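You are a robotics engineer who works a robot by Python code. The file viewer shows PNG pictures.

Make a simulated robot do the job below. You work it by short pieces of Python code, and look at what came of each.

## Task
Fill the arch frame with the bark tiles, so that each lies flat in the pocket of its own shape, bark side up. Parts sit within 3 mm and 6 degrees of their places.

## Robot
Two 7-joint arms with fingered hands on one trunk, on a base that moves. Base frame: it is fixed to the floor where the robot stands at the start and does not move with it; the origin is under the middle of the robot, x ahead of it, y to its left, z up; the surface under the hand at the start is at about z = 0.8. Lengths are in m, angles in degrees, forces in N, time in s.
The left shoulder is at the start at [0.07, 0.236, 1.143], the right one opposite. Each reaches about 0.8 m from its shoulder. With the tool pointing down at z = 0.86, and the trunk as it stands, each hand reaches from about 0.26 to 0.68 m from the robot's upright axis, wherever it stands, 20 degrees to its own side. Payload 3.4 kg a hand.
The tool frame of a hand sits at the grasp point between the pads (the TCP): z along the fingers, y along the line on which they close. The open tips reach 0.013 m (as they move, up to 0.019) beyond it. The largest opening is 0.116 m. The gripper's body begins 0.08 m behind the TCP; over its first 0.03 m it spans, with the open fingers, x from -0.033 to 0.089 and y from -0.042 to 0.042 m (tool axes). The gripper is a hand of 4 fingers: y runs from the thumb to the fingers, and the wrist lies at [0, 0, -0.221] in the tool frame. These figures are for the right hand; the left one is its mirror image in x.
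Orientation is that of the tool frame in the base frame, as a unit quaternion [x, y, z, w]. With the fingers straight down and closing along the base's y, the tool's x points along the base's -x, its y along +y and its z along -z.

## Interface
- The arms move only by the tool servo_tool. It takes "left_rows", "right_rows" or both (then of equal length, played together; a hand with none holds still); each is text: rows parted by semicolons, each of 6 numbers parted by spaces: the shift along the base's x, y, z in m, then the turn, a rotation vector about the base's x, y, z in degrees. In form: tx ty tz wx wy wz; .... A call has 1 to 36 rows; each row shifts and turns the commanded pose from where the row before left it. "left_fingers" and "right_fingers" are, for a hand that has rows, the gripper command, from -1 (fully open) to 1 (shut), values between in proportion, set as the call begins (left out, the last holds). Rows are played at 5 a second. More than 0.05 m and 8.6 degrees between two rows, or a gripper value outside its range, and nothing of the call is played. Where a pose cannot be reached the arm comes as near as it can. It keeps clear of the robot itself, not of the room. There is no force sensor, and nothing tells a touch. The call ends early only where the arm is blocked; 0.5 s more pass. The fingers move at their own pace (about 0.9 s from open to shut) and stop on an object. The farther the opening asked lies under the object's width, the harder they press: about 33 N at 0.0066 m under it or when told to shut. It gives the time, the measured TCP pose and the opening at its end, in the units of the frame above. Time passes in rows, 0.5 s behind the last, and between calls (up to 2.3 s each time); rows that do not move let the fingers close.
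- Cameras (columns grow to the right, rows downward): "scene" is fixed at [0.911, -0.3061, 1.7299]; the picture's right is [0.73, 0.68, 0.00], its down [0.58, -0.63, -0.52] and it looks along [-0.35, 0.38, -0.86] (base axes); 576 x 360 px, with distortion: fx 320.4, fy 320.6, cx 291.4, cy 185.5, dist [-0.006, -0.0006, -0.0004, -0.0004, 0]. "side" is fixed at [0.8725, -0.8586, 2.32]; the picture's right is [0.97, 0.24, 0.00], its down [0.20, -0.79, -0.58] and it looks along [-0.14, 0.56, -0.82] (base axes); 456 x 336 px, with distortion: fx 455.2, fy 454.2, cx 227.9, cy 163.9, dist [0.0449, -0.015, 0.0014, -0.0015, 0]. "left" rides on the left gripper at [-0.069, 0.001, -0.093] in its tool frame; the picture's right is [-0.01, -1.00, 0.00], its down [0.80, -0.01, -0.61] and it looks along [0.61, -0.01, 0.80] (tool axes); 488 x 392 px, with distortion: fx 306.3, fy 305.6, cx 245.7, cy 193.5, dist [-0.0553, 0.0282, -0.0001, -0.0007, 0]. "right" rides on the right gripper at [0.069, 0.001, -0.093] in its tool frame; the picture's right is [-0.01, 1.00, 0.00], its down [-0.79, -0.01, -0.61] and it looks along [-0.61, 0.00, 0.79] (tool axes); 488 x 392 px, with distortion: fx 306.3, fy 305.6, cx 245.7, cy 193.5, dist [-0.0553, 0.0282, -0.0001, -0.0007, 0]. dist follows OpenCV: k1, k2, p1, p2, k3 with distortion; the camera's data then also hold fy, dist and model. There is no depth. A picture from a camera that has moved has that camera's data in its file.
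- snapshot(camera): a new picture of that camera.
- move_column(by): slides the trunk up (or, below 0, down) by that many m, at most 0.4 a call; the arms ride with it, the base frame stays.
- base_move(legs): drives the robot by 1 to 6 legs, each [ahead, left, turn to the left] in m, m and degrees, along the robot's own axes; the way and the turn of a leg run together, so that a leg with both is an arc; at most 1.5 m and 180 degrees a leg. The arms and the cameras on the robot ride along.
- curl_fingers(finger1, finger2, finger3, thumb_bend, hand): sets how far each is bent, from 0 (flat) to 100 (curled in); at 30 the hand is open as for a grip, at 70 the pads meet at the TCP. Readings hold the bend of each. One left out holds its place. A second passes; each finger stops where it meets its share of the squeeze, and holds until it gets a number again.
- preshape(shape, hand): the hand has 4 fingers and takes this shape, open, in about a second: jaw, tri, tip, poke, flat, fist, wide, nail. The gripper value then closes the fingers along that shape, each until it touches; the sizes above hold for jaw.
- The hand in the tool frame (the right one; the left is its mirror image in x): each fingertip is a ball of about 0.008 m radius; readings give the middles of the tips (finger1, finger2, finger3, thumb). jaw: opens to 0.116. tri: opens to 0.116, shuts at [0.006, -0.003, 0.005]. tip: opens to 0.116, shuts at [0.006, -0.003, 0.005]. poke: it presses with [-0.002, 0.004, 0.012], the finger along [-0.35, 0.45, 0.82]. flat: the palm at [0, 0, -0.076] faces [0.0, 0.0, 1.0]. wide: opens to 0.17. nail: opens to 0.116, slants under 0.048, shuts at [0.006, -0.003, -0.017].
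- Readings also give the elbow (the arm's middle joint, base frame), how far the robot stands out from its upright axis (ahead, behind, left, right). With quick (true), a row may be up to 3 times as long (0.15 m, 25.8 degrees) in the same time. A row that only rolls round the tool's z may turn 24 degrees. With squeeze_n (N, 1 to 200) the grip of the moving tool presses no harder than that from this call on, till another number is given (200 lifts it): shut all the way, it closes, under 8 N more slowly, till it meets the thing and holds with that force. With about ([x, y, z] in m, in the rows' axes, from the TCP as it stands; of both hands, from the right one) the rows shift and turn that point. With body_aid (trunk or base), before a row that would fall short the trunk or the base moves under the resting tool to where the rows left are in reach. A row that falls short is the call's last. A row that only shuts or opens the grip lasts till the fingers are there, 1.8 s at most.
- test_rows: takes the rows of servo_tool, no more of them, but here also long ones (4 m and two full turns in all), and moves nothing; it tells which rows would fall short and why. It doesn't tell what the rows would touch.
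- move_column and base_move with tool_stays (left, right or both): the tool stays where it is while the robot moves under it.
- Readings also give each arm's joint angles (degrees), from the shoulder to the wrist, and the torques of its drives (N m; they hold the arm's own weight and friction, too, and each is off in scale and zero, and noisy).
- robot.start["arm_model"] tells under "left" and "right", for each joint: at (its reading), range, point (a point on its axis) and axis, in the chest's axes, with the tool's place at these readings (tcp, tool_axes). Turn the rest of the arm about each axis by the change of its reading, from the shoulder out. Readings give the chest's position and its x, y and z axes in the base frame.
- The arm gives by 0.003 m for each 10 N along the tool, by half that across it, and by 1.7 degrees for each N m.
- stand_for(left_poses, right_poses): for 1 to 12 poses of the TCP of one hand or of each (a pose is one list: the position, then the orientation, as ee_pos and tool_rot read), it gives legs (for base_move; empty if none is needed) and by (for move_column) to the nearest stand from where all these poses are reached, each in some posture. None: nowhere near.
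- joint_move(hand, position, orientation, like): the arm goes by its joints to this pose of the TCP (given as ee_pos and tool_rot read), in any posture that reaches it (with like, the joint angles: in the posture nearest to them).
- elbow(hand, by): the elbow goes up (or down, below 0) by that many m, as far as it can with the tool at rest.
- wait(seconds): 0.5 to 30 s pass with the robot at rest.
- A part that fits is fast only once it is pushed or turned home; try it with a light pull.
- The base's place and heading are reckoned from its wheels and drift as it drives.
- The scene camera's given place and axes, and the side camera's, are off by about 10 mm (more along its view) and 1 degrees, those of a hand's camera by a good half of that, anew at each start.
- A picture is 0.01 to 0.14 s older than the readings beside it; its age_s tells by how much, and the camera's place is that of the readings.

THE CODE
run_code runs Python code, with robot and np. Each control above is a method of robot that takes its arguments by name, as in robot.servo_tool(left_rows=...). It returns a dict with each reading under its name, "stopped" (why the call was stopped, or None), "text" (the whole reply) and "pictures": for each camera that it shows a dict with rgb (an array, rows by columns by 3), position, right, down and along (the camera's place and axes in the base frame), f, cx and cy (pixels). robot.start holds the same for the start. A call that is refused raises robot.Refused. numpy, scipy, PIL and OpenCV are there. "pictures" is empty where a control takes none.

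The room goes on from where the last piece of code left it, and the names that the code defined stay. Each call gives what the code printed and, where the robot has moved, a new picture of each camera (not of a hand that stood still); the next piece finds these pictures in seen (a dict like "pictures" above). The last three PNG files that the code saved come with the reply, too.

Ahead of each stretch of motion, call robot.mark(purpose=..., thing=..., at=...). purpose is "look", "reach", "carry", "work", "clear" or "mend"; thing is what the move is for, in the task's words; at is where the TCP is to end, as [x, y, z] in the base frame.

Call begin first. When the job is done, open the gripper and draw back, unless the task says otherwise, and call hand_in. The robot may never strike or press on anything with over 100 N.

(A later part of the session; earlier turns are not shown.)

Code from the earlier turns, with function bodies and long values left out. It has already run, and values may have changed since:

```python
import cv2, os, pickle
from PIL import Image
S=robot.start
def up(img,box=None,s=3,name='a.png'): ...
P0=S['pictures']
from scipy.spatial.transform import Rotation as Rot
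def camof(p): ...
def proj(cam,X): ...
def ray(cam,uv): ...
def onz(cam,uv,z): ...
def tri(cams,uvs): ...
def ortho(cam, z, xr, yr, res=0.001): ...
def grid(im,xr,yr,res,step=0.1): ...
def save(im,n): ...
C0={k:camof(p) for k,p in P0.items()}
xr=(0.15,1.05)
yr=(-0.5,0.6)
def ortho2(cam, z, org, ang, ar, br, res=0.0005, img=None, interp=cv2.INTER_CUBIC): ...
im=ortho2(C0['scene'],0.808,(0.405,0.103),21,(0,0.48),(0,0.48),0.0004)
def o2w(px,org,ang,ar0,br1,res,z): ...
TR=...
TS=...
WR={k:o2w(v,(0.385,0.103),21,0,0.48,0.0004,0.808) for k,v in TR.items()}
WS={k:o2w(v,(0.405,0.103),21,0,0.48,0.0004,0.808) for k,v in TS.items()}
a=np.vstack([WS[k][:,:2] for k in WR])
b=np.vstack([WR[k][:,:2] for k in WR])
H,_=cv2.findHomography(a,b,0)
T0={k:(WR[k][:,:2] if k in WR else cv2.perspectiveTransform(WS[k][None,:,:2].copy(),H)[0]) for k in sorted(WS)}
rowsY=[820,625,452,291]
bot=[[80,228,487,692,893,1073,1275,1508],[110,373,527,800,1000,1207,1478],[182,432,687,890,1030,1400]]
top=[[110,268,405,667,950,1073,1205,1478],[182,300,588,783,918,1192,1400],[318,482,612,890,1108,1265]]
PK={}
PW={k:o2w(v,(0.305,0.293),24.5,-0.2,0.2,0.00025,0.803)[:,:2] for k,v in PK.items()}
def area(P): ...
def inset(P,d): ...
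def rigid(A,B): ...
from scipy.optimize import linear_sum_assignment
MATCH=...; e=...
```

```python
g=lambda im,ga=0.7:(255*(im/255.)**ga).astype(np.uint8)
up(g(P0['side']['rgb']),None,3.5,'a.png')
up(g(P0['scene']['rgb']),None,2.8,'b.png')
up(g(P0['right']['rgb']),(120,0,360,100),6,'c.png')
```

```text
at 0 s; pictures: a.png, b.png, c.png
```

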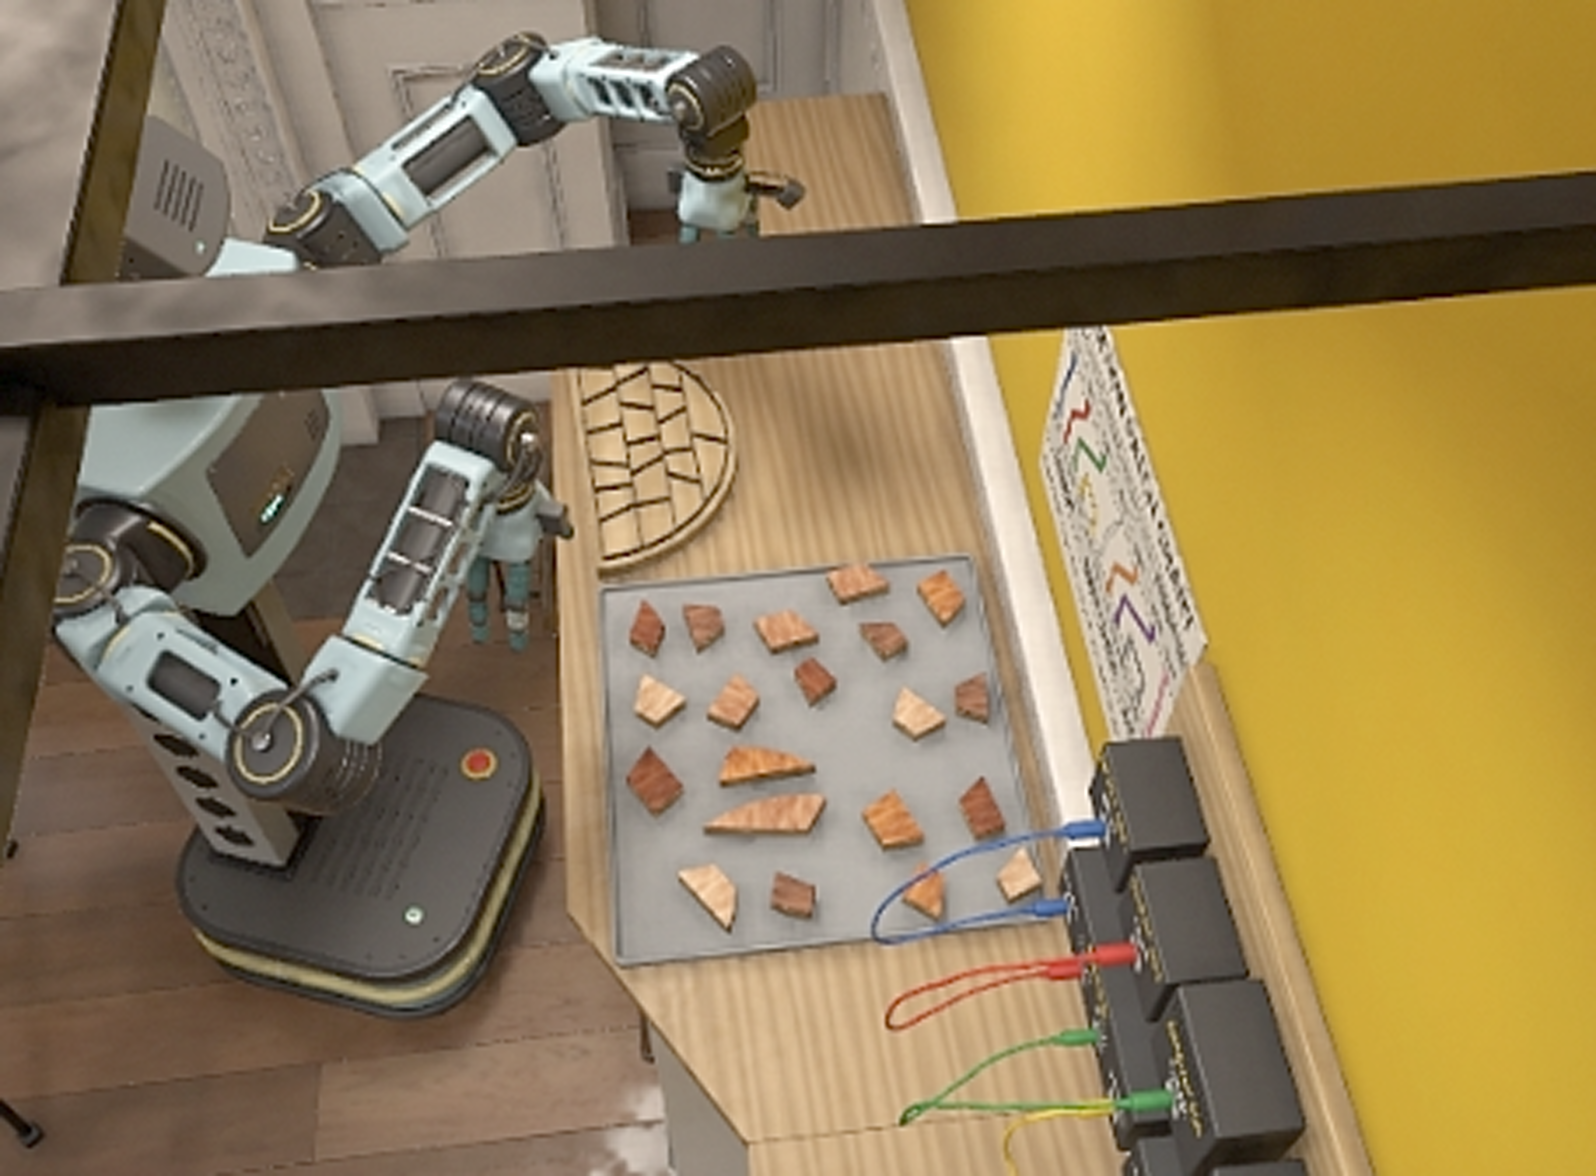

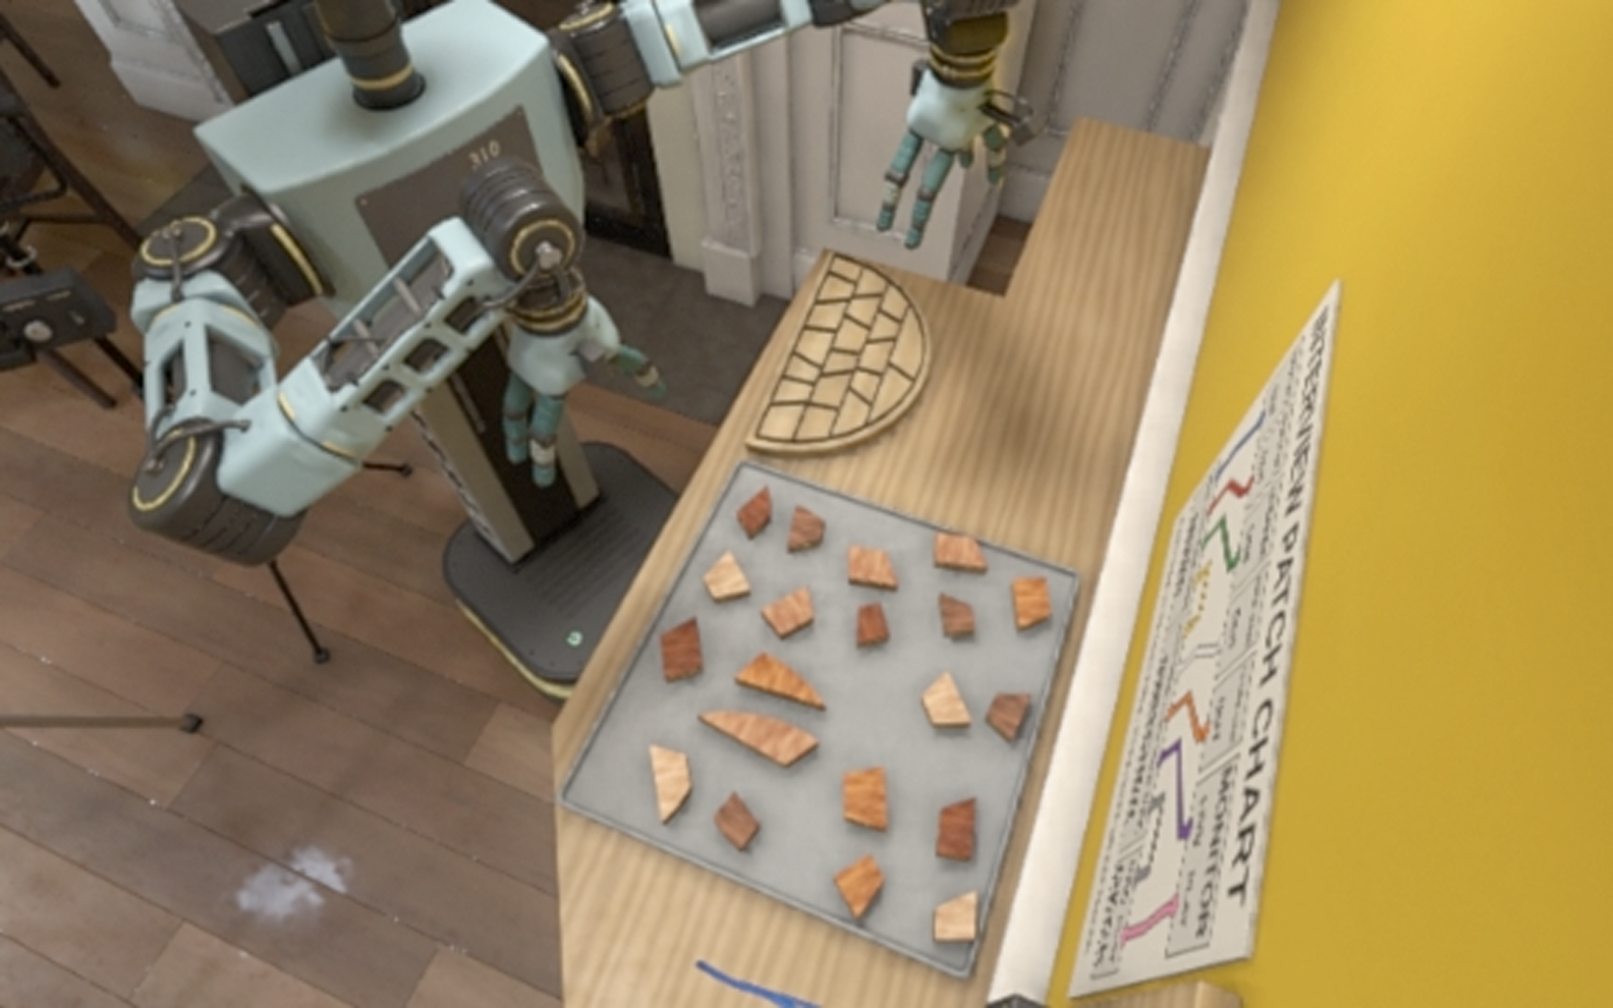

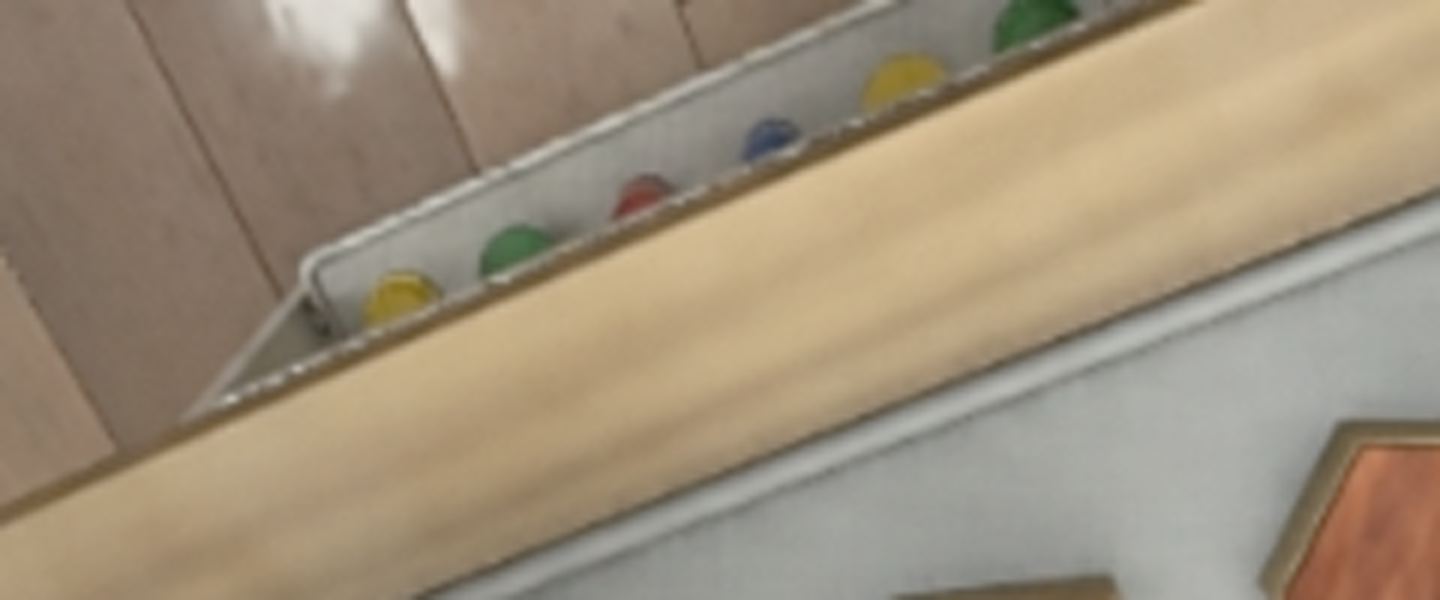

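```python
th0=np.radians(21); eu=np.array([np.cos(th0),np.sin(th0),0]); ev=np.array([-np.sin(th0),np.cos(th0),0])
uv=lambda X:np.round([X@eu,X@ev,X[2]],3)
sd=lambda p:(p[0]/3.5-.36,p[1]/3.5-.36); sc=lambda p:(p[0]/2.8-.32,p[1]/2.8-.32)
for n,a,b in [('blue loop',(878,938),(700,964)),('poster far bottom',(1040,462),(1178,520)),('counter far back',(886,94),(1208,147)),('tray far right',(1050,922),(966,975)),('tray near right',(618,965),(562,803)),('tray far left',(972,556),(1078,574)),('tray near left',(602,590),(743,462)),('chamfer',(568,912),(553,735)),('base led',(414,914),(575,638))]:
    X,e=tri([C0['side'],C0['scene']],[sd(a),sc(b)]); print(n,X.round(3),uv(X),np.round(e,4))
print('backsplash foot (scene)',[uv(x) for x in onz(C0['scene'],[sc((1000,955)),sc((1105,570))],0.79)])
for z in (0.85,0.9): print('backsplash top',z,[uv(x) for x in onz(C0['scene'],[sc((1060,950)),sc((1152,570))],z)],[uv(x) for x in onz(C0['side'],[sd((1085,720)),sd((985,345))],z)],[uv(x) for x in onz(C0['right'],[(150,384),(330,352)],z)])
print('backsplash foot (right)',[uv(x) for x in onz(C0['right'],[(130,332),(190,315)],0.79)])
for z in (0,0.1,0.3,0.5): print('shelf',z,[uv(x) for x in onz(C0['right'],[(171,43),(268,0)],z)],[uv(x) for x in onz(C0['side'],[sd((650,1060)),sd((672,1170))],z)])
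print('base',[x.round(3) for x in onz(C0['side'],[sd((545,800)),sd((470,985)),sd((400,1010)),sd((200,945)),sd((500,715))],0.12)])
print('table edge',[uv(x) for x in onz(C0['right'],[(93,98),(300,4)],0.79)],[uv(x) for x in onz(C0['left'],[(168,203),(470,113)],0.79)])
AM=S['arm_model']
def fk(hand,q):
    m=AM[hand]; R=np.eye(3); t=np.zeros(3); pts=[]; axs=[]
    for i in range(7):
        p=R@np.array(m['point'][i])+t; a=R@np.array(m['axis'][i]); a/=np.linalg.norm(a)
        pts.append(p);axs.append(a)
        Ri=Rot.from_rotvec(a*np.radians(q[i]-m['at'][i])).as_matrix()
        R=Ri@R; t=Ri@(t-p)+p
    return R@np.array(m['tcp'])+t, R@np.array(m['tool_axes']).T, np.array(pts), np.array(axs)
for q4 in (2,10,20,40,60,100,144):
    q=list(AM['right']['at']);q[3]=q4; p,R,pts,_=fk('right',q); print(q4,np.linalg.norm(pts[5]-pts[1]).round(3))
```

```text
blue loop [ 0.807 -0.319  1.009] [ 0.64  -0.587  1.009] [0.0001 0.0001]
poster far bottom [0.859 0.289 0.953] [ 0.906 -0.038  0.953] [0.0007 0.0007]
counter far back [0.532 1.001 0.843] [0.856 0.743 0.843] [0.003 0.003]
tray far right [ 0.966 -0.154  0.756] [ 0.847 -0.49   0.756] [0.0018 0.0018]
tray near right [ 0.551 -0.315  0.771] [ 0.402 -0.491  0.771] [0.0046 0.0046]
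tray far left [0.801 0.274 0.778] [ 0.846 -0.031  0.778] [0.0009 0.0009]
tray near left [0.389 0.117 0.779] [ 0.405 -0.03   0.779] [0.0008 0.0008]
chamfer [ 0.485 -0.274  0.771] [ 0.355 -0.43   0.771] [0.0061 0.0061]
base led [ 0.135 -0.118  0.222] [ 0.084 -0.158  0.222] [0.0023 0.0023]
backsplash foot (scene) [array([ 0.87 , -0.466,  0.79 ]), array([ 0.872, -0.021,  0.79 ])]
backsplash top 0.85 [array([ 0.91 , -0.452,  0.85 ]), array([ 0.912, -0.039,  0.85 ])] [array([ 0.91 , -0.309,  0.85 ]), array([0.906, 0.238, 0.85 ])] [array([ 1.029, -0.766,  0.85 ]), array([ 1.02 , -0.275,  0.85 ])]
backsplash top 0.9 [array([ 0.9  , -0.461,  0.9  ]), array([ 0.903, -0.071,  0.9  ])] [array([ 0.896, -0.336,  0.9  ]), array([0.892, 0.192, 0.9  ])] [array([ 0.917, -0.68 ,  0.9  ]), array([ 0.909, -0.263,  0.9  ])]
backsplash foot (right) [array([ 0.865, -0.737,  0.79 ]), array([ 0.848, -0.557,  0.79 ])]
shelf 0 [array([ 0.394, -0.527,  0.   ]), array([ 0.397, -0.162,  0.   ])] [array([ 0.384, -0.326,  0.   ]), array([ 0.404, -0.484,  0.   ])]
shelf 0.1 [array([ 0.385, -0.498,  0.1  ]), array([ 0.387, -0.164,  0.1  ])] [array([ 0.389, -0.36 ,  0.1  ]), array([ 0.409, -0.511,  0.1  ])]
shelf 0.3 [array([ 0.367, -0.442,  0.3  ]), array([ 0.368, -0.17 ,  0.3  ])] [array([ 0.4  , -0.428,  0.3  ]), array([ 0.418, -0.565,  0.3  ])]
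shelf 0.5 [array([ 0.348, -0.386,  0.5  ]), array([ 0.349, -0.175,  0.5  ])] [array([ 0.41 , -0.496,  0.5  ]), array([ 0.427, -0.62 ,  0.5  ])]
base [array([0.22 , 0.141, 0.12 ]), array([ 0.215, -0.161,  0.12 ]), array([ 0.133, -0.219,  0.12 ]), array([-0.182, -0.197,  0.12 ]), array([0.101, 0.266, 0.12 ])]
table edge [array([ 0.341, -0.433,  0.79 ]), array([ 0.338, -0.151,  0.79 ])] [array([0.351, 0.371, 0.79 ]), array([ 0.346, -0.138,  0.79 ])]
2 0.578
10 0.58
20 0.578
40 0.562
60 0.529
100 0.415
144 0.235
at 0 s; pictures: none, as the robot has not moved
```

```python
print('pillar foot',onz(C0['scene'],[sc((755,305)),sc((705,290)),sc((615,230)),sc((725,425)),sc((320,657)),sc((190,722)),sc((405,468)),sc((105,403)),sc((945,280))],0.0).round(2))
print('pillar foot left cam',onz(C0['left'],[(147,232),(157,210),(228,185),(300,330)],0.0).round(2))
def fkv(hand,Q,n=7):
    m=AM[hand]; N=len(Q); R=np.tile(np.eye(3),(N,1,1)); t=np.zeros((N,3)); pts=[];axs=[]
    for i in range(7):
        p=R@np.array(m['point'][i])+t; a=R@np.array(m['axis'][i]); a/=np.linalg.norm(a,axis=1,keepdims=True)
        pts.append(p);axs.append(a)
        if i<n:
            Ri=Rot.from_rotvec(a*np.radians(Q[:,i]-m['at'][i])[:,None]).as_matrix()
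            R=Ri@R; t=np.einsum('nij,nj->ni',Ri,t-p)+p
    return np.stack(pts,1),np.stack(axs,1)
rng=np.random.default_rng(0); rg=np.array(AM['right']['range'])
res=0.02; MAP=np.full((70,70,40),-99.); org=np.array([-0.6,-0.94,-0.6])
for it in range(12):
    Q=rng.uniform(rg[:4,0],rg[:4,1],(400000,4)); pts,axs=fkv('right',Q,4)
    W=pts[:,5];E=pts[:,3];fa=axs[:,4]
    q6=np.degrees(np.arccos(np.clip(-fa[:,2],-1,1)))
    mg=np.minimum(np.minimum(Q-rg[:4,0],rg[:4,1]-Q).min(1),115-q6); mg=np.minimum(mg,Q[:,3]-20)
    def dbox(P):
        d=np.maximum(np.abs(P-np.array([0.0,0,-0.1]))-np.array([0.13,0.17,0.2]),0); return np.linalg.norm(d,axis=1)
    ok=(dbox(E)>0.07)&(dbox(W)>0.09)&(dbox((E+W)/2)>0.06)&(dbox(W-[0,0,0.13])>0.11)
    idx=np.floor((W-org)/res).astype(int); ok&=((idx>=0)&(idx<MAP.shape)).all(1)
    np.maximum.at(MAP,tuple(idx[ok].T),mg[ok])
import matplotlib; matplotlib.use('Agg'); import matplotlib.pyplot as plt
fig,ax=plt.subplots(1,4,figsize=(20,5.5))
for a,dz in zip(ax,(-0.06,-0.11,-0.19,-0.27)):
    k=int((dz-org[2])/res); im=a.imshow(MAP[::-1,::-1,k],extent=[org[1]+1.4,org[1],org[0],org[0]+1.4],vmin=-1,vmax=35); a.set_title(str(dz)); a.grid()
plt.tight_layout();plt.savefig('a.png',dpi=80);plt.close()
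```

```text
pillar foot [[-0.37  0.84  0.  ]
 [-0.51  0.79  0.  ]
 [-0.86  0.78  0.  ]
 [-0.15  0.51 -0.  ]
 [-0.33 -0.48  0.  ]
 [-0.4  -0.73 -0.  ]
 [-0.6  -0.09  0.  ]
 [-1.31 -0.48  0.  ]
 [-0.06  1.25  0.  ]]
pillar foot left cam [[-0.66  0.87  0.  ]
 [-0.5   0.79  0.  ]
 [-0.33  0.41  0.  ]
 [-1.72 -0.11  0.  ]]
Traceback (most recent call last):
  File "code7", line 25, in <module>
    import matplotlib; matplotlib.use('Agg'); import matplotlib.pyplot as plt
    ^^^^^^^^^^^^^^^^^
ModuleNotFoundError: No module named 'matplotlib'
at 0 s; pictures: none, as the robot has not moved
```

```python
from scipy import ndimage as ndi
ims=[]
for dz in (-0.06,-0.11,-0.19,-0.27):
    k=int((dz-org[2])/res); m=np.clip((MAP[::-1,::-1,k]+1)/36*255,0,255).astype(np.uint8)
    m=cv2.applyColorMap(cv2.resize(m,None,fx=5,fy=5,interpolation=0),cv2.COLORMAP_VIRIDIS)[...,::-1].copy()
    cv2.circle(m,(int((org[1]+1.4-0)/res*5),int((org[0]+1.4-0)/res*5)),4,(255,0,0),-1); ims.append(m)
save(np.hstack(ims),'a.png')
TC={k:T0[k].mean(0) for k in T0}; PC={k:PW[MATCH[k][0]].mean(0) for k in T0}
def margin(P,xc,yc,hd,dz):
    c,s=np.cos(np.radians(hd)),np.sin(np.radians(hd)); d=P[:,:2]-[xc,yc]
    W=np.c_[d[:,0]*c+d[:,1]*s,-d[:,0]*s+d[:,1]*c,P[:,2]+0.221-1.144-dz]
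    return ndi.map_coordinates(np.maximum(MAP,-10),((W-org)/res-0.5).T,order=1,cval=-10)
keys=list(T0)
PT=np.array([[*TC[k],z] for z in (0.81,0.86) for k in keys]+[[*PC[k],z] for z in (0.81,0.86) for k in keys])
out=[]
for th in range(-20,111,5):
    ext=0.14*(abs(np.cos(np.radians(th)))+abs(np.sin(np.radians(th))))+0.115
    for uc in np.arange(-0.06,0.375-ext+1e-6,0.01):
        for vc in np.arange(-0.5,0.3,0.02):
            X=uc*eu+vc*ev
            for dz in (-0.05,0,0.04,0.08,0.12):
                m=margin(PT,X[0],X[1],th+21,dz).reshape(4,20).min(0)
                out.append(((m>5).sum(),np.sort(m)[:4].mean(),th,uc,vc,dz,[keys[i] for i in np.where(m<=5)[0]]))
out.sort(key=lambda o:(-o[0],-o[1]))
seen_th=set()
for o in out:
    if o[2] not in seen_th: seen_th.add(o[2]); print(o[0],np.round(o[1:6],2),o[6])
```

```text
19 [ 2.98e+00  9.50e+01  6.00e-02 -2.80e-01  1.20e-01] [20]
19 [ 2.95e+00  7.00e+01  4.00e-02 -1.80e-01  1.20e-01] [20]
19 [ 2.87e+00  6.00e+01  5.00e-02 -1.40e-01  1.20e-01] [20]
19 [ 2.8e+00  7.5e+01  4.0e-02 -2.0e-01  1.2e-01] [20]
19 [ 2.65e+00  6.50e+01  4.00e-02 -1.60e-01  1.20e-01] [20]
19 [ 1.87e+00  1.00e+02  7.00e-02 -2.80e-01  1.20e-01] [20]
19 [ 1.67e+00  8.50e+01  5.00e-02 -2.20e-01  1.20e-01] [20]
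18 [ 2.69e+00  1.05e+02  8.00e-02 -3.20e-01  1.20e-01] [6, 20]
18 [ 2.67 55.    0.06 -0.12  0.12] [6, 20]
18 [ 2.45e+00  8.00e+01  5.00e-02 -2.20e-01  1.20e-01] [6, 20]
18 [ 2.32e+00  9.00e+01  6.00e-02 -2.60e-01  1.20e-01] [6, 20]
18 [ 2.03e+00  1.10e+02  8.00e-02 -3.40e-01  1.20e-01] [18, 20]
18 [ 1.53 50.    0.06 -0.1   0.12] [16, 20]
18 [ 0.09 45.    0.06 -0.06  0.12] [18, 20]
18 [-0.7  40.    0.05 -0.06  0.08] [18, 20]
18 [-1.37 35.    0.06 -0.04  0.08] [18, 20]
16 [-3.12e+00  3.00e+01  6.00e-02 -2.00e-02  0.00e+00] [1, 6, 18, 20]
16 [-5.08e+00  2.50e+01  7.00e-02  2.00e-02 -5.00e-02] [1, 6, 18, 20]
15 [-4.77 20.    0.08  0.04 -0.05] [1, 6, 14, 18, 20]
15 [-10.     5.     0.1    0.12  -0.05] [5, 14, 18, 19, 20]
15 [-10.    10.     0.07   0.1   -0.05] [5, 14, 18, 19, 20]
15 [-10.    15.     0.04   0.06  -0.05] [5, 14, 18, 19, 20]
15 [-10.     0.     0.12   0.14  -0.05] [5, 14, 18, 19, 20]
12 [-10.    -5.     0.1    0.16  -0.05] [5, 13, 14, 16, 17, 18, 19, 20]
10 [-10.   -10.     0.07   0.2   -0.05] [4, 5, 9, 13, 14, 16, 17, 18, 19, 20]
8 [-10.   -15.     0.08   0.18  -0.05] [1, 2, 4, 5, 9, 13, 14, 16, 17, 18, 19, 20]
6 [-10.   -20.     0.07   0.26  -0.05] [4, 5, 8, 9, 11, 12, 13, 14, 15, 16, 17, 18, 19, 20]
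at 0 s; pictures: a.png
```

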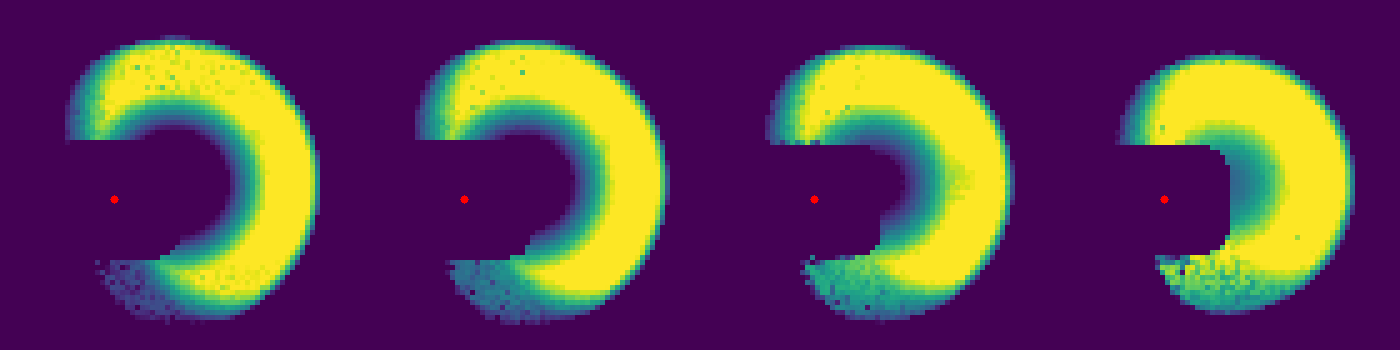

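```python
LOG=[]
def keep(r,tag=''):
    LOG.append((tag,r)); return r
robot.mark(purpose='reach',thing='first bark tile',at=[0.497,-0.035,0.81])
r=keep(robot.preshape(shape='tip',hand='right'),'preshape')
print(r['text'])
r2=keep(robot.snapshot(camera='right'),'tipshape'); print(r2.keys())
up(g(r2['pictures']['right']['rgb']),None,2.5,'a.png')
r3=robot.snapshot(camera='scene'); up(g(r3['pictures']['scene']['rgb']),(150,70,270,190),8,'b.png')
```

```text
t: 0.9
left_ee_pos: [0.4789, 0.3327, 1.1304]
left_tool_rot: [0.0, 1.0, 0.0, -0.001]
left_grip_width: 0.1162
left_shape: jaw
left_bend: [30.0, 30.0, 30.0, 30.0]
left_fingertips: [[-0.0192, 0.0661, 0.0058], [0.0194, 0.0661, 0.0051], [0.0192, -0.0666, 0.0048], [-0.0195, -0.0663, 0.0047]]
left_joint angles: [114.4, 56.7, -85.9, 84.7, -77.9, 115.3, -58.8]
left_joint torques: [10.99, -3.07, 5.7, -0.75, -0.1, -0.02, -0.06]
left_elbow: [0.2311, 0.4484, 1.2183]
right_ee_pos: [0.4051, -0.0778, 1.0896]
right_tool_rot: [0.0, 1.0, -0.001, -0.002]
right_grip_width: 0.1159
right_shape: tip
right_bend: [30.0, 30.0, 30.0, 30.0]
right_fingertips: [[0.0187, 0.0656, 0.0045], [-0.0184, 0.0658, 0.0052], [-0.0194, -0.0665, 0.0056], [0.0184, -0.0658, 0.005]]
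right_joint angles: [94.8, 28.1, -65.0, 103.7, 101.4, -115.3, -10.9]
right_joint torques: [15.14, -0.71, 8.67, -1.8, -0.06, 0.02, 0.09]
right_elbow: [0.322, -0.3432, 1.1759]
trunk travel left (down, up): [-0.65, 0.29]
robot x, y, heading: [0.0008, -0.0014, 0.3]
stands out: [0.574, 0.263, 0.514, 0.41]
chest position: [0.0042, 0.0014, 1.1441]
chest axes: [[1.0, 0.0, -0.0029], [0.0, 1.0, -0.0009], [0.0029, 0.0009, 1.0]]
dict_keys(['stopped', 'text', 'taken', 'pictures'])
at 1 s; pictures: scene, side, a.png, b.png
```

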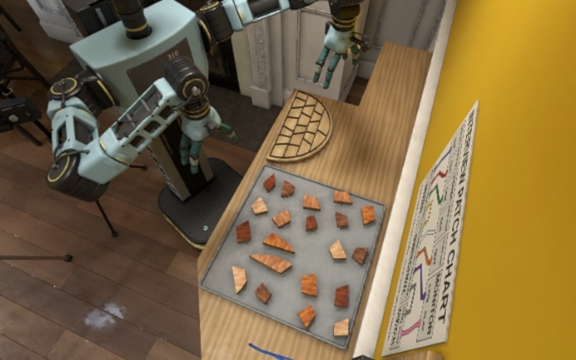

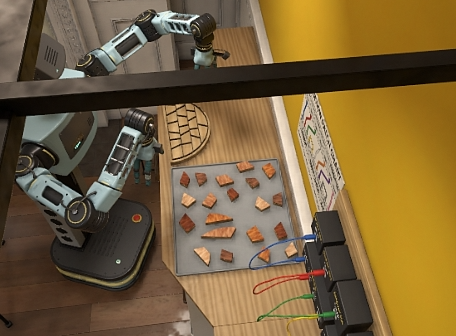

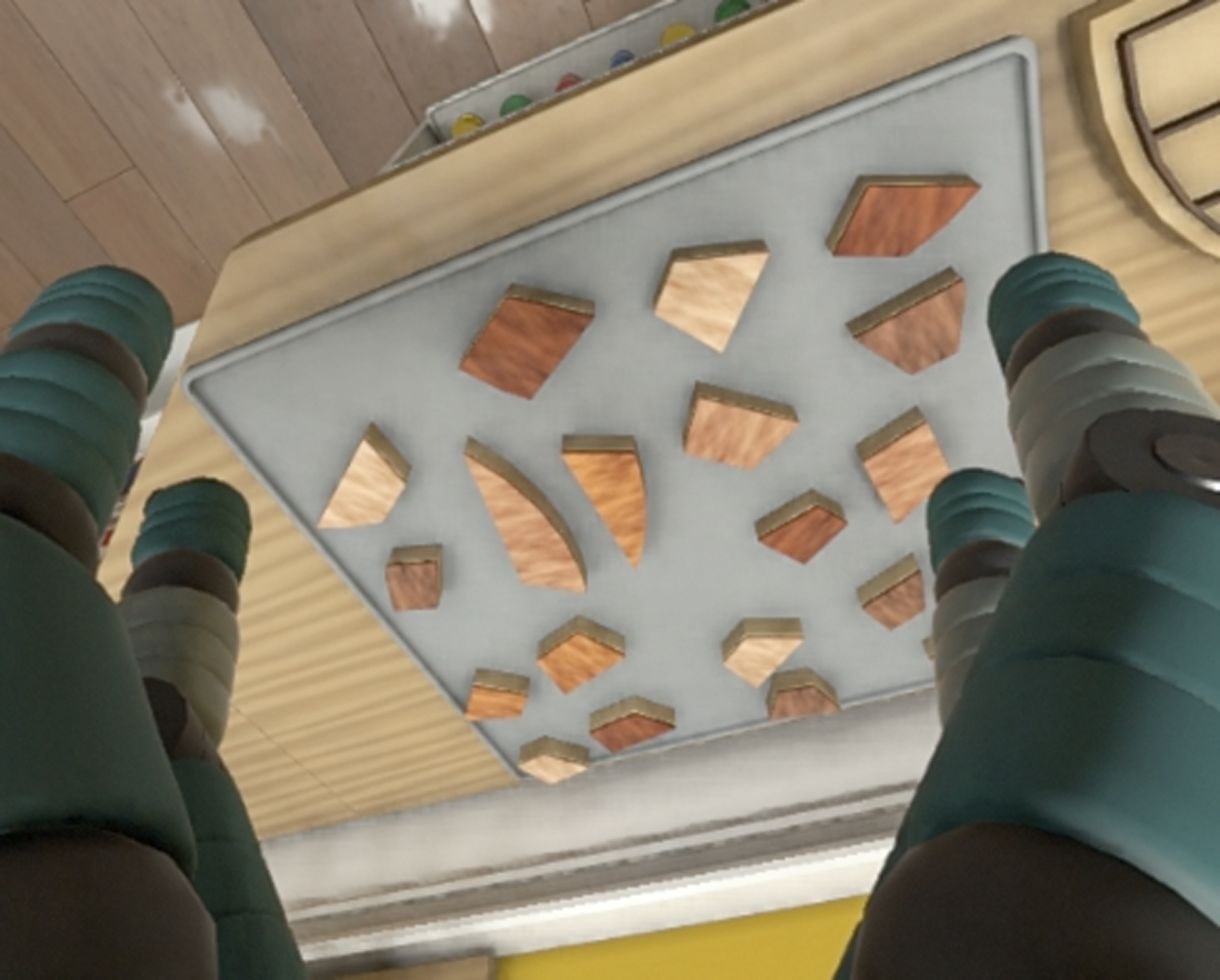

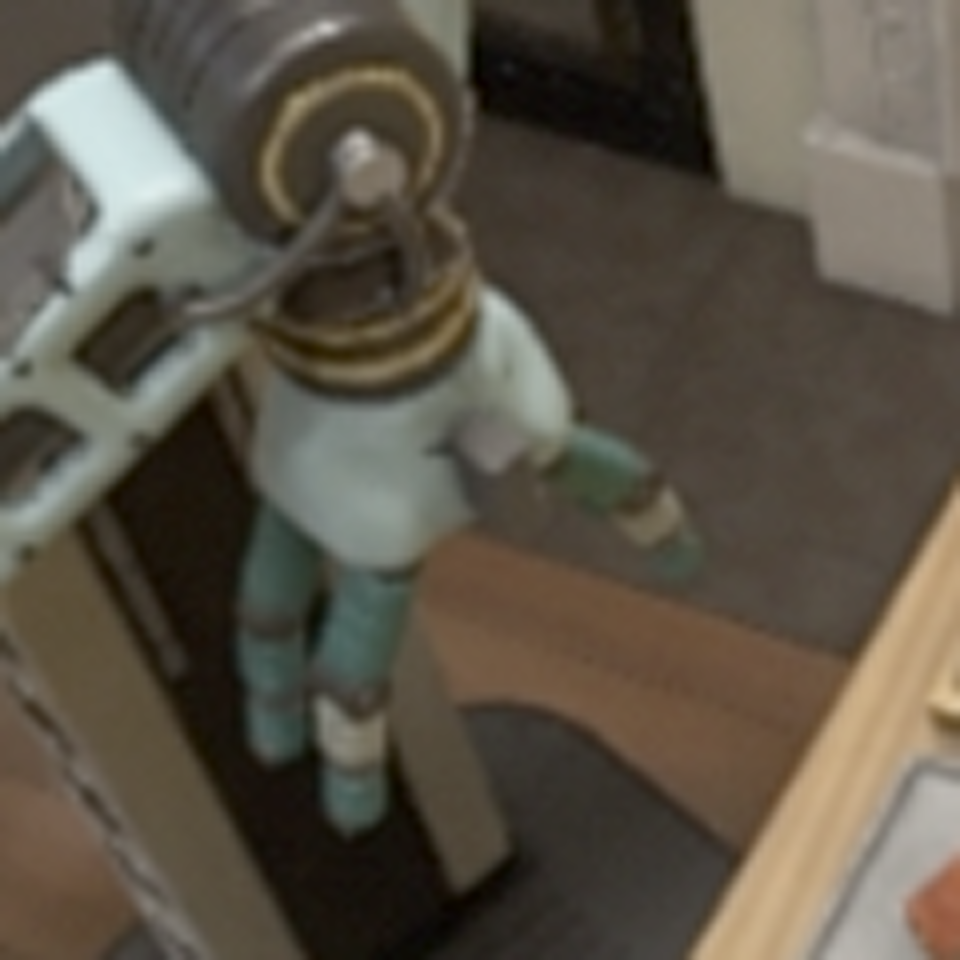

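```python
def search(ks,ths,dzs,umax=0.365):
    PT=np.array([[*TC[k],z] for z in (0.81,0.87) for k in ks]+[[*PC[k],z] for z in (0.81,0.87) for k in ks])
    for th in ths:
        out=[]
        ext=0.14*(abs(np.cos(np.radians(th)))+abs(np.sin(np.radians(th))))+0.115
        for uc in np.arange(-0.1,umax-ext+1e-6,0.01):
            for vc in np.arange(-0.5,0.3,0.01):
                X=uc*eu+vc*ev
                for dz in dzs:
                    m=margin(PT,X[0],X[1],th+21,dz).reshape(4,-1).min(0)
                    out.append((m.min(),th,uc,vc,dz,m))
        o=max(out,key=lambda o:o[0]); print(np.round(o[:5],2).tolist(),(o[2]*eu+o[3]*ev).round(3),dict(zip(ks,o[5].round().tolist())))
search([16,6,3,8,10,1,9,15,2,4],range(0,91,10),(0,0.04,0.08,0.12))
print()
search([16,6,3,8,10,1,15,2],range(0,91,10),(0,0.04,0.08,0.12))
print()
search([5,13,14,17,18,19,20,7,11,12],range(60,121,10),(0,0.04,0.08,0.12))
print()
search([5,13,14,17,18,19,20,12,9,4],range(60,121,10),(0,0.04,0.08,0.12))
```

```text
[9.74, 0.0, 0.11, 0.16, 0.04] [0.045 0.189 0.   ] {16: 10.0, 6: 19.0, 3: 27.0, 8: 21.0, 10: 11.0, 1: 14.0, 9: 21.0, 15: 34.0, 2: 12.0, 4: 22.0}
[14.63, 10.0, 0.08, 0.13, 0.08] [0.028 0.15  0.   ] {16: 15.0, 6: 22.0, 3: 33.0, 8: 24.0, 10: 15.0, 1: 16.0, 9: 21.0, 15: 35.0, 2: 17.0, 4: 24.0}
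[17.34, 20.0, 0.06, 0.1, 0.12] [0.02  0.115 0.   ] {16: 18.0, 6: 22.0, 3: 39.0, 8: 28.0, 10: 17.0, 1: 18.0, 9: 22.0, 15: 37.0, 2: 22.0, 4: 27.0}
[19.16, 30.0, 0.02, 0.05, 0.12] [0.001 0.054 0.   ] {16: 21.0, 6: 22.0, 3: 40.0, 8: 31.0, 10: 21.0, 1: 19.0, 9: 19.0, 15: 40.0, 2: 25.0, 4: 30.0}
[18.03, 40.0, -0.0, -0.01, 0.12] [ 0.004 -0.009 -0.   ] {16: 22.0, 6: 19.0, 3: 42.0, 8: 36.0, 10: 23.0, 1: 18.0, 9: 24.0, 15: 35.0, 2: 21.0, 4: 32.0}
[17.76, 50.0, -0.03, -0.03, 0.12] [-0.017 -0.039 -0.   ] {16: 29.0, 6: 23.0, 3: 42.0, 8: 34.0, 10: 22.0, 1: 19.0, 9: 18.0, 15: 38.0, 2: 30.0, 4: 30.0}
[18.88, 60.0, -0.04, -0.09, 0.12] [-0.005 -0.098 -0.   ] {16: 22.0, 6: 20.0, 3: 42.0, 8: 37.0, 10: 25.0, 1: 19.0, 9: 22.0, 15: 41.0, 2: 19.0, 4: 32.0}
[19.04, 70.0, -0.05, -0.13, 0.12] [-0.    -0.139 -0.   ] {16: 26.0, 6: 21.0, 3: 42.0, 8: 37.0, 10: 25.0, 1: 19.0, 9: 19.0, 15: 41.0, 2: 21.0, 4: 30.0}
[17.81, 80.0, -0.05, -0.17, 0.12] [ 0.014 -0.177 -0.   ] {16: 28.0, 6: 21.0, 3: 36.0, 8: 36.0, 10: 24.0, 1: 19.0, 9: 18.0, 15: 43.0, 2: 22.0, 4: 30.0}
[19.37, 90.0, -0.04, -0.22, 0.12] [ 0.041 -0.22  -0.   ] {16: 24.0, 6: 20.0, 3: 33.0, 8: 38.0, 10: 25.0, 1: 19.0, 9: 20.0, 15: 47.0, 2: 20.0, 4: 30.0}

[9.74, 0.0, 0.11, 0.16, 0.04] [0.045 0.189 0.   ] {16: 10.0, 6: 19.0, 3: 27.0, 8: 21.0, 10: 11.0, 1: 14.0, 15: 34.0, 2: 12.0}
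[14.63, 10.0, 0.08, 0.13, 0.08] [0.028 0.15  0.   ] {16: 15.0, 6: 22.0, 3: 33.0, 8: 24.0, 10: 15.0, 1: 16.0, 15: 35.0, 2: 17.0}
[18.98, 20.0, 0.01, 0.09, 0.04] [-0.023  0.088  0.   ] {16: 19.0, 6: 24.0, 3: 37.0, 8: 29.0, 10: 19.0, 1: 19.0, 15: 39.0, 2: 21.0}
[21.92, 30.0, -0.04, 0.03, 0.0] [-0.048  0.014  0.   ] {16: 22.0, 6: 24.0, 3: 36.0, 8: 36.0, 10: 24.0, 1: 22.0, 15: 32.0, 2: 24.0}
[22.44, 40.0, -0.07, 0.01, 0.0] [-0.069 -0.016  0.   ] {16: 23.0, 6: 25.0, 3: 36.0, 8: 33.0, 10: 23.0, 1: 22.0, 15: 36.0, 2: 32.0}
[22.03, 50.0, -0.09, -0.04, 0.0] [-0.07 -0.07 -0.  ] {16: 28.0, 6: 24.0, 3: 36.0, 8: 35.0, 10: 25.0, 1: 22.0, 15: 36.0, 2: 29.0}
[21.65, 60.0, -0.08, -0.07, 0.08] [-0.05  -0.094 -0.   ] {16: 22.0, 6: 24.0, 3: 39.0, 8: 35.0, 10: 25.0, 1: 22.0, 15: 45.0, 2: 28.0}
[21.5, 70.0, -0.09, -0.12, 0.08] [-0.041 -0.144 -0.   ] {16: 23.0, 6: 25.0, 3: 40.0, 8: 38.0, 10: 26.0, 1: 21.0, 15: 43.0, 2: 23.0}
[21.94, 80.0, -0.1, -0.17, 0.04] [-0.032 -0.195 -0.   ] {16: 29.0, 6: 23.0, 3: 39.0, 8: 38.0, 10: 26.0, 1: 22.0, 15: 47.0, 2: 24.0}
[22.12, 90.0, -0.08, -0.2, 0.08] [-0.003 -0.215 -0.   ] {16: 22.0, 6: 25.0, 3: 38.0, 8: 37.0, 10: 25.0, 1: 22.0, 15: 41.0, 2: 28.0}

[11.55, 60.0, 0.04, -0.22, 0.0] [ 0.116 -0.191  0.   ] {5: 30.0, 13: 15.0, 14: 22.0, 17: 34.0, 18: 35.0, 19: 32.0, 20: 12.0, 7: 12.0, 11: 14.0, 12: 20.0}
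[11.57, 70.0, 0.06, -0.25, 0.08] [ 0.146 -0.212  0.   ] {5: 34.0, 13: 16.0, 14: 22.0, 17: 36.0, 18: 40.0, 19: 38.0, 20: 12.0, 7: 12.0, 11: 14.0, 12: 22.0}
[11.47, 80.0, 0.06, -0.29, 0.08] [ 0.16  -0.249  0.   ] {5: 33.0, 13: 18.0, 14: 24.0, 17: 37.0, 18: 40.0, 19: 36.0, 20: 12.0, 7: 11.0, 11: 14.0, 12: 22.0}
[12.13, 90.0, 0.09, -0.32, 0.12] [ 0.199 -0.266  0.   ] {5: 38.0, 13: 19.0, 14: 25.0, 17: 41.0, 18: 39.0, 19: 37.0, 20: 12.0, 7: 12.0, 11: 15.0, 12: 23.0}
[10.81, 100.0, 0.07, -0.39, 0.04] [ 0.205 -0.339  0.   ] {5: 31.0, 13: 11.0, 14: 18.0, 17: 41.0, 18: 40.0, 19: 39.0, 20: 17.0, 7: 11.0, 11: 12.0, 12: 20.0}
[9.01, 110.0, 0.07, -0.43, 0.0] [ 0.219 -0.376  0.   ] {5: 23.0, 13: 11.0, 14: 16.0, 17: 36.0, 18: 36.0, 19: 35.0, 20: 9.0, 7: 13.0, 11: 15.0, 12: 22.0}
[-10.0, 120.0, -0.1, -0.38, 0.12] [ 0.043 -0.391 -0.   ] {5: -10.0, 13: -10.0, 14: -10.0, 17: -10.0, 18: -10.0, 19: -10.0, 20: -10.0, 7: -9.0, 11: -10.0, 12: -10.0}

[18.67, 60.0, 0.05, -0.21, 0.0] [ 0.122 -0.178  0.   ] {5: 36.0, 13: 25.0, 14: 30.0, 17: 36.0, 18: 36.0, 19: 34.0, 20: 19.0, 12: 19.0, 9: 35.0, 4: 30.0}
[18.81, 70.0, 0.07, -0.21, 0.04] [ 0.141 -0.171  0.   ] {5: 33.0, 13: 37.0, 14: 38.0, 17: 39.0, 18: 35.0, 19: 25.0, 20: 19.0, 12: 19.0, 9: 34.0, 4: 22.0}
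[19.55, 80.0, 0.08, -0.27, 0.08] [ 0.171 -0.223  0.   ] {5: 39.0, 13: 32.0, 14: 36.0, 17: 39.0, 18: 43.0, 19: 31.0, 20: 21.0, 12: 20.0, 9: 37.0, 4: 27.0}
[20.65, 90.0, 0.11, -0.31, 0.12] [ 0.214 -0.25   0.   ] {5: 40.0, 13: 28.0, 14: 33.0, 17: 43.0, 18: 42.0, 19: 34.0, 20: 23.0, 12: 21.0, 9: 34.0, 4: 29.0}
[19.08, 100.0, 0.08, -0.34, 0.0] [ 0.197 -0.289  0.   ] {5: 34.0, 13: 35.0, 14: 35.0, 17: 35.0, 18: 36.0, 19: 25.0, 20: 19.0, 12: 20.0, 9: 40.0, 4: 23.0}
[9.01, 110.0, 0.07, -0.43, 0.0] [ 0.219 -0.376  0.   ] {5: 23.0, 13: 11.0, 14: 16.0, 17: 36.0, 18: 36.0, 19: 35.0, 20: 9.0, 12: 22.0, 9: 43.0, 4: 37.0}
[-10.0, 120.0, -0.1, -0.28, 0.0] [ 0.007 -0.297 -0.   ] {5: -10.0, 13: -10.0, 14: -10.0, 17: -10.0, 18: -10.0, 19: -10.0, 20: -10.0, 12: 10.0, 9: -10.0, 4: -10.0}
at 1 s; pictures: none, as the robot has not moved
```

```python
ks=list(T0)
PT=np.array([[*TC[k],z] for z in (0.81,0.87) for k in ks]+[[*PC[k],z] for z in (0.81,0.87) for k in ks])
for x,y,hd,dz in [(0,0,50,0),(0,0,50,0.06),(0,0,55,0.06),(0,0,60,0.06),(-0.03,0,55,0),(-0.03,-0.01,55,0),(-0.04,-0.02,60,0),(-0.03,0.02,50,0),(-0.03,-0.03,60,0.05)]:
    m=margin(PT,x,y,hd,dz).reshape(4,-1); print(x,y,hd,dz,' '.join('%d:%d/%d'%(k,m[:2,i].min(),m[2:,i].min()) for i,k in enumerate(ks) if k in(16,6,3,8,10,1,9,15,2,4,7,11,12)))
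```

```text
0 0 50 0 1:14/17 2:29/14 3:33/34 4:33/31 6:14/24 7:35/36 8:35/35 9:27/36 10:18/21 11:41/34 12:43/35 15:38/37 16:43/11
0 0 50 0.06 1:18/8 2:33/5 3:41/33 4:27/35 6:17/20 7:39/38 8:42/36 9:17/37 10:22/24 11:47/39 12:48/30 15:38/40 16:45/8
0 0 55 0.06 1:14/25 2:29/21 3:43/36 4:35/30 6:15/29 7:35/36 8:43/33 9:28/39 10:21/20 11:42/37 12:42/36 15:37/39 16:44/18
0 0 60 0.06 1:10/35 2:26/30 3:44/37 4:39/25 6:13/38 7:33/39 8:49/28 9:34/39 10:20/15 11:35/38 12:35/38 15:35/36 16:39/28
-0.03 0 55 0 1:16/28 2:32/27 3:34/36 4:30/31 6:18/32 7:39/35 8:35/33 9:21/36 10:23/20 11:41/37 12:41/34 15:38/34 16:40/24
-0.03 -0.01 55 0 1:17/25 2:32/25 3:35/37 4:27/32 6:18/31 7:39/34 8:35/35 9:16/37 10:23/22 11:41/37 12:41/34 15:38/34 16:41/20
-0.04 -0.02 60 0 1:16/29 2:33/30 3:37/34 4:29/31 6:18/35 7:38/36 8:40/32 9:16/36 10:25/20 11:38/35 12:41/34 15:38/37 16:38/30
-0.03 0.02 50 0 1:17/27 2:32/21 3:36/38 4:27/30 6:19/30 7:41/36 8:35/33 9:13/37 10:26/21 11:44/36 12:44/34 15:40/35 16:37/19
-0.03 -0.03 60 0.05 1:19/17 2:35/20 3:38/37 4:23/33 6:20/32 7:41/38 8:43/36 9:12/32 10:24/24 11:41/37 12:42/34 15:37/39 16:38/23
at 1 s; pictures: none, as the robot has not moved
```

```python
robot.mark(purpose='reach',thing='first bark tile',at=[0.497,-0.035,0.81])
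r=keep(robot.base_move(legs=[[-0.028,0.014,54.7]]),'base1')
print(r['text'])
```

```text
t: 3.8
left_ee_pos: [-0.021, 0.5814, 1.1289]
left_tool_rot: [-0.456, 0.89, 0.0, -0.001]
left_grip_width: 0.1162
left_shape: jaw
left_bend: [30.0, 30.0, 30.0, 30.0]
left_fingertips: [[-0.0192, 0.0661, 0.0058], [0.0194, 0.0661, 0.0051], [0.0192, -0.0666, 0.0048], [-0.0195, -0.0663, 0.0047]]
left_joint angles: [114.4, 56.7, -86.0, 84.7, -78.0, 115.3, -58.8]
left_joint torques: [10.44, -3.01, 5.5, -1.15, -0.13, -0.05, -0.1]
left_elbow: [-0.2629, 0.4474, 1.213]
right_ee_pos: [0.2712, 0.2792, 1.0888]
right_tool_rot: [-0.456, 0.89, -0.001, -0.001]
right_grip_width: 0.1159
right_shape: tip
right_bend: [30.0, 30.0, 30.0, 30.0]
right_fingertips: [[0.0187, 0.0656, 0.0045], [-0.0184, 0.0658, 0.0052], [-0.0194, -0.0665, 0.0056], [0.0184, -0.0658, 0.005]]
right_joint angles: [94.8, 28.1, -65.0, 103.7, 101.4, -115.3, -10.9]
right_joint torques: [15.17, -1.0, 8.59, -1.79, -0.06, 0.08, 0.09]
right_elbow: [0.4356, 0.0625, 1.1766]
trunk travel left (down, up): [-0.65, 0.29]
robot x, y, heading: [-0.032, 0.0003, 54.3]
stands out: [0.574, 0.263, 0.513, 0.411]
chest position: [-0.029, 0.0014, 1.1425]
chest axes: [[0.5845, 0.8114, -0.0027], [-0.8114, 0.5845, -0.0001], [0.0015, 0.0023, 1.0]]
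at 4 s; pictures: scene, right, left, side
```

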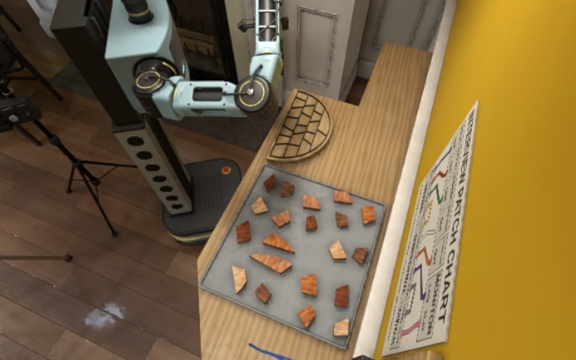

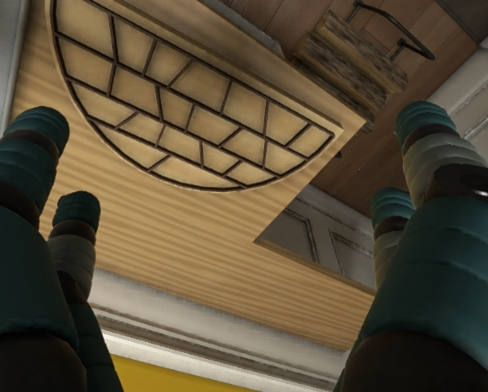

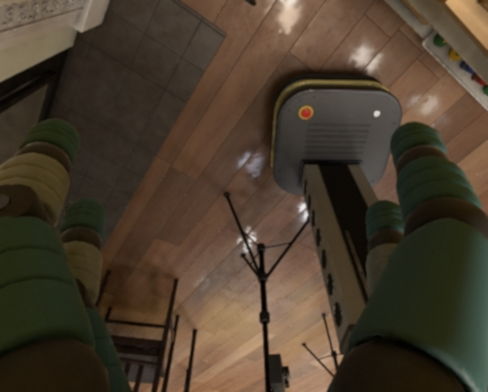

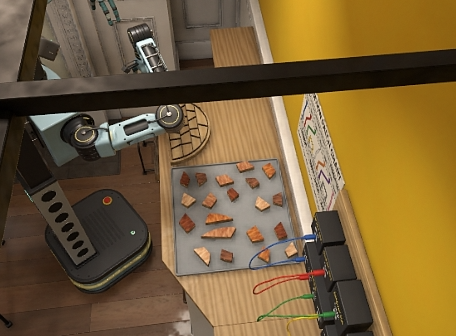

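```python
print(r['pictures'].keys())
C1={k:camof(p) for k,p in seen.items()}
LOG.append(('base1seen',{'pictures':dict(seen)}))
up(g(seen['right']['rgb']),(20,0,380,220),4.2,'a.png')
save(g(ortho2(C1['right'],0.803,(0.305,0.293),24.5,(-0.2,0.2),(-0.02,0.2),0.00025)),'b.png')
up(g(seen['left']['rgb']),(244,0,488,220),5,'c.png')
```

```text
dict_keys([])
at 4 s; pictures: a.png, b.png, c.png
```

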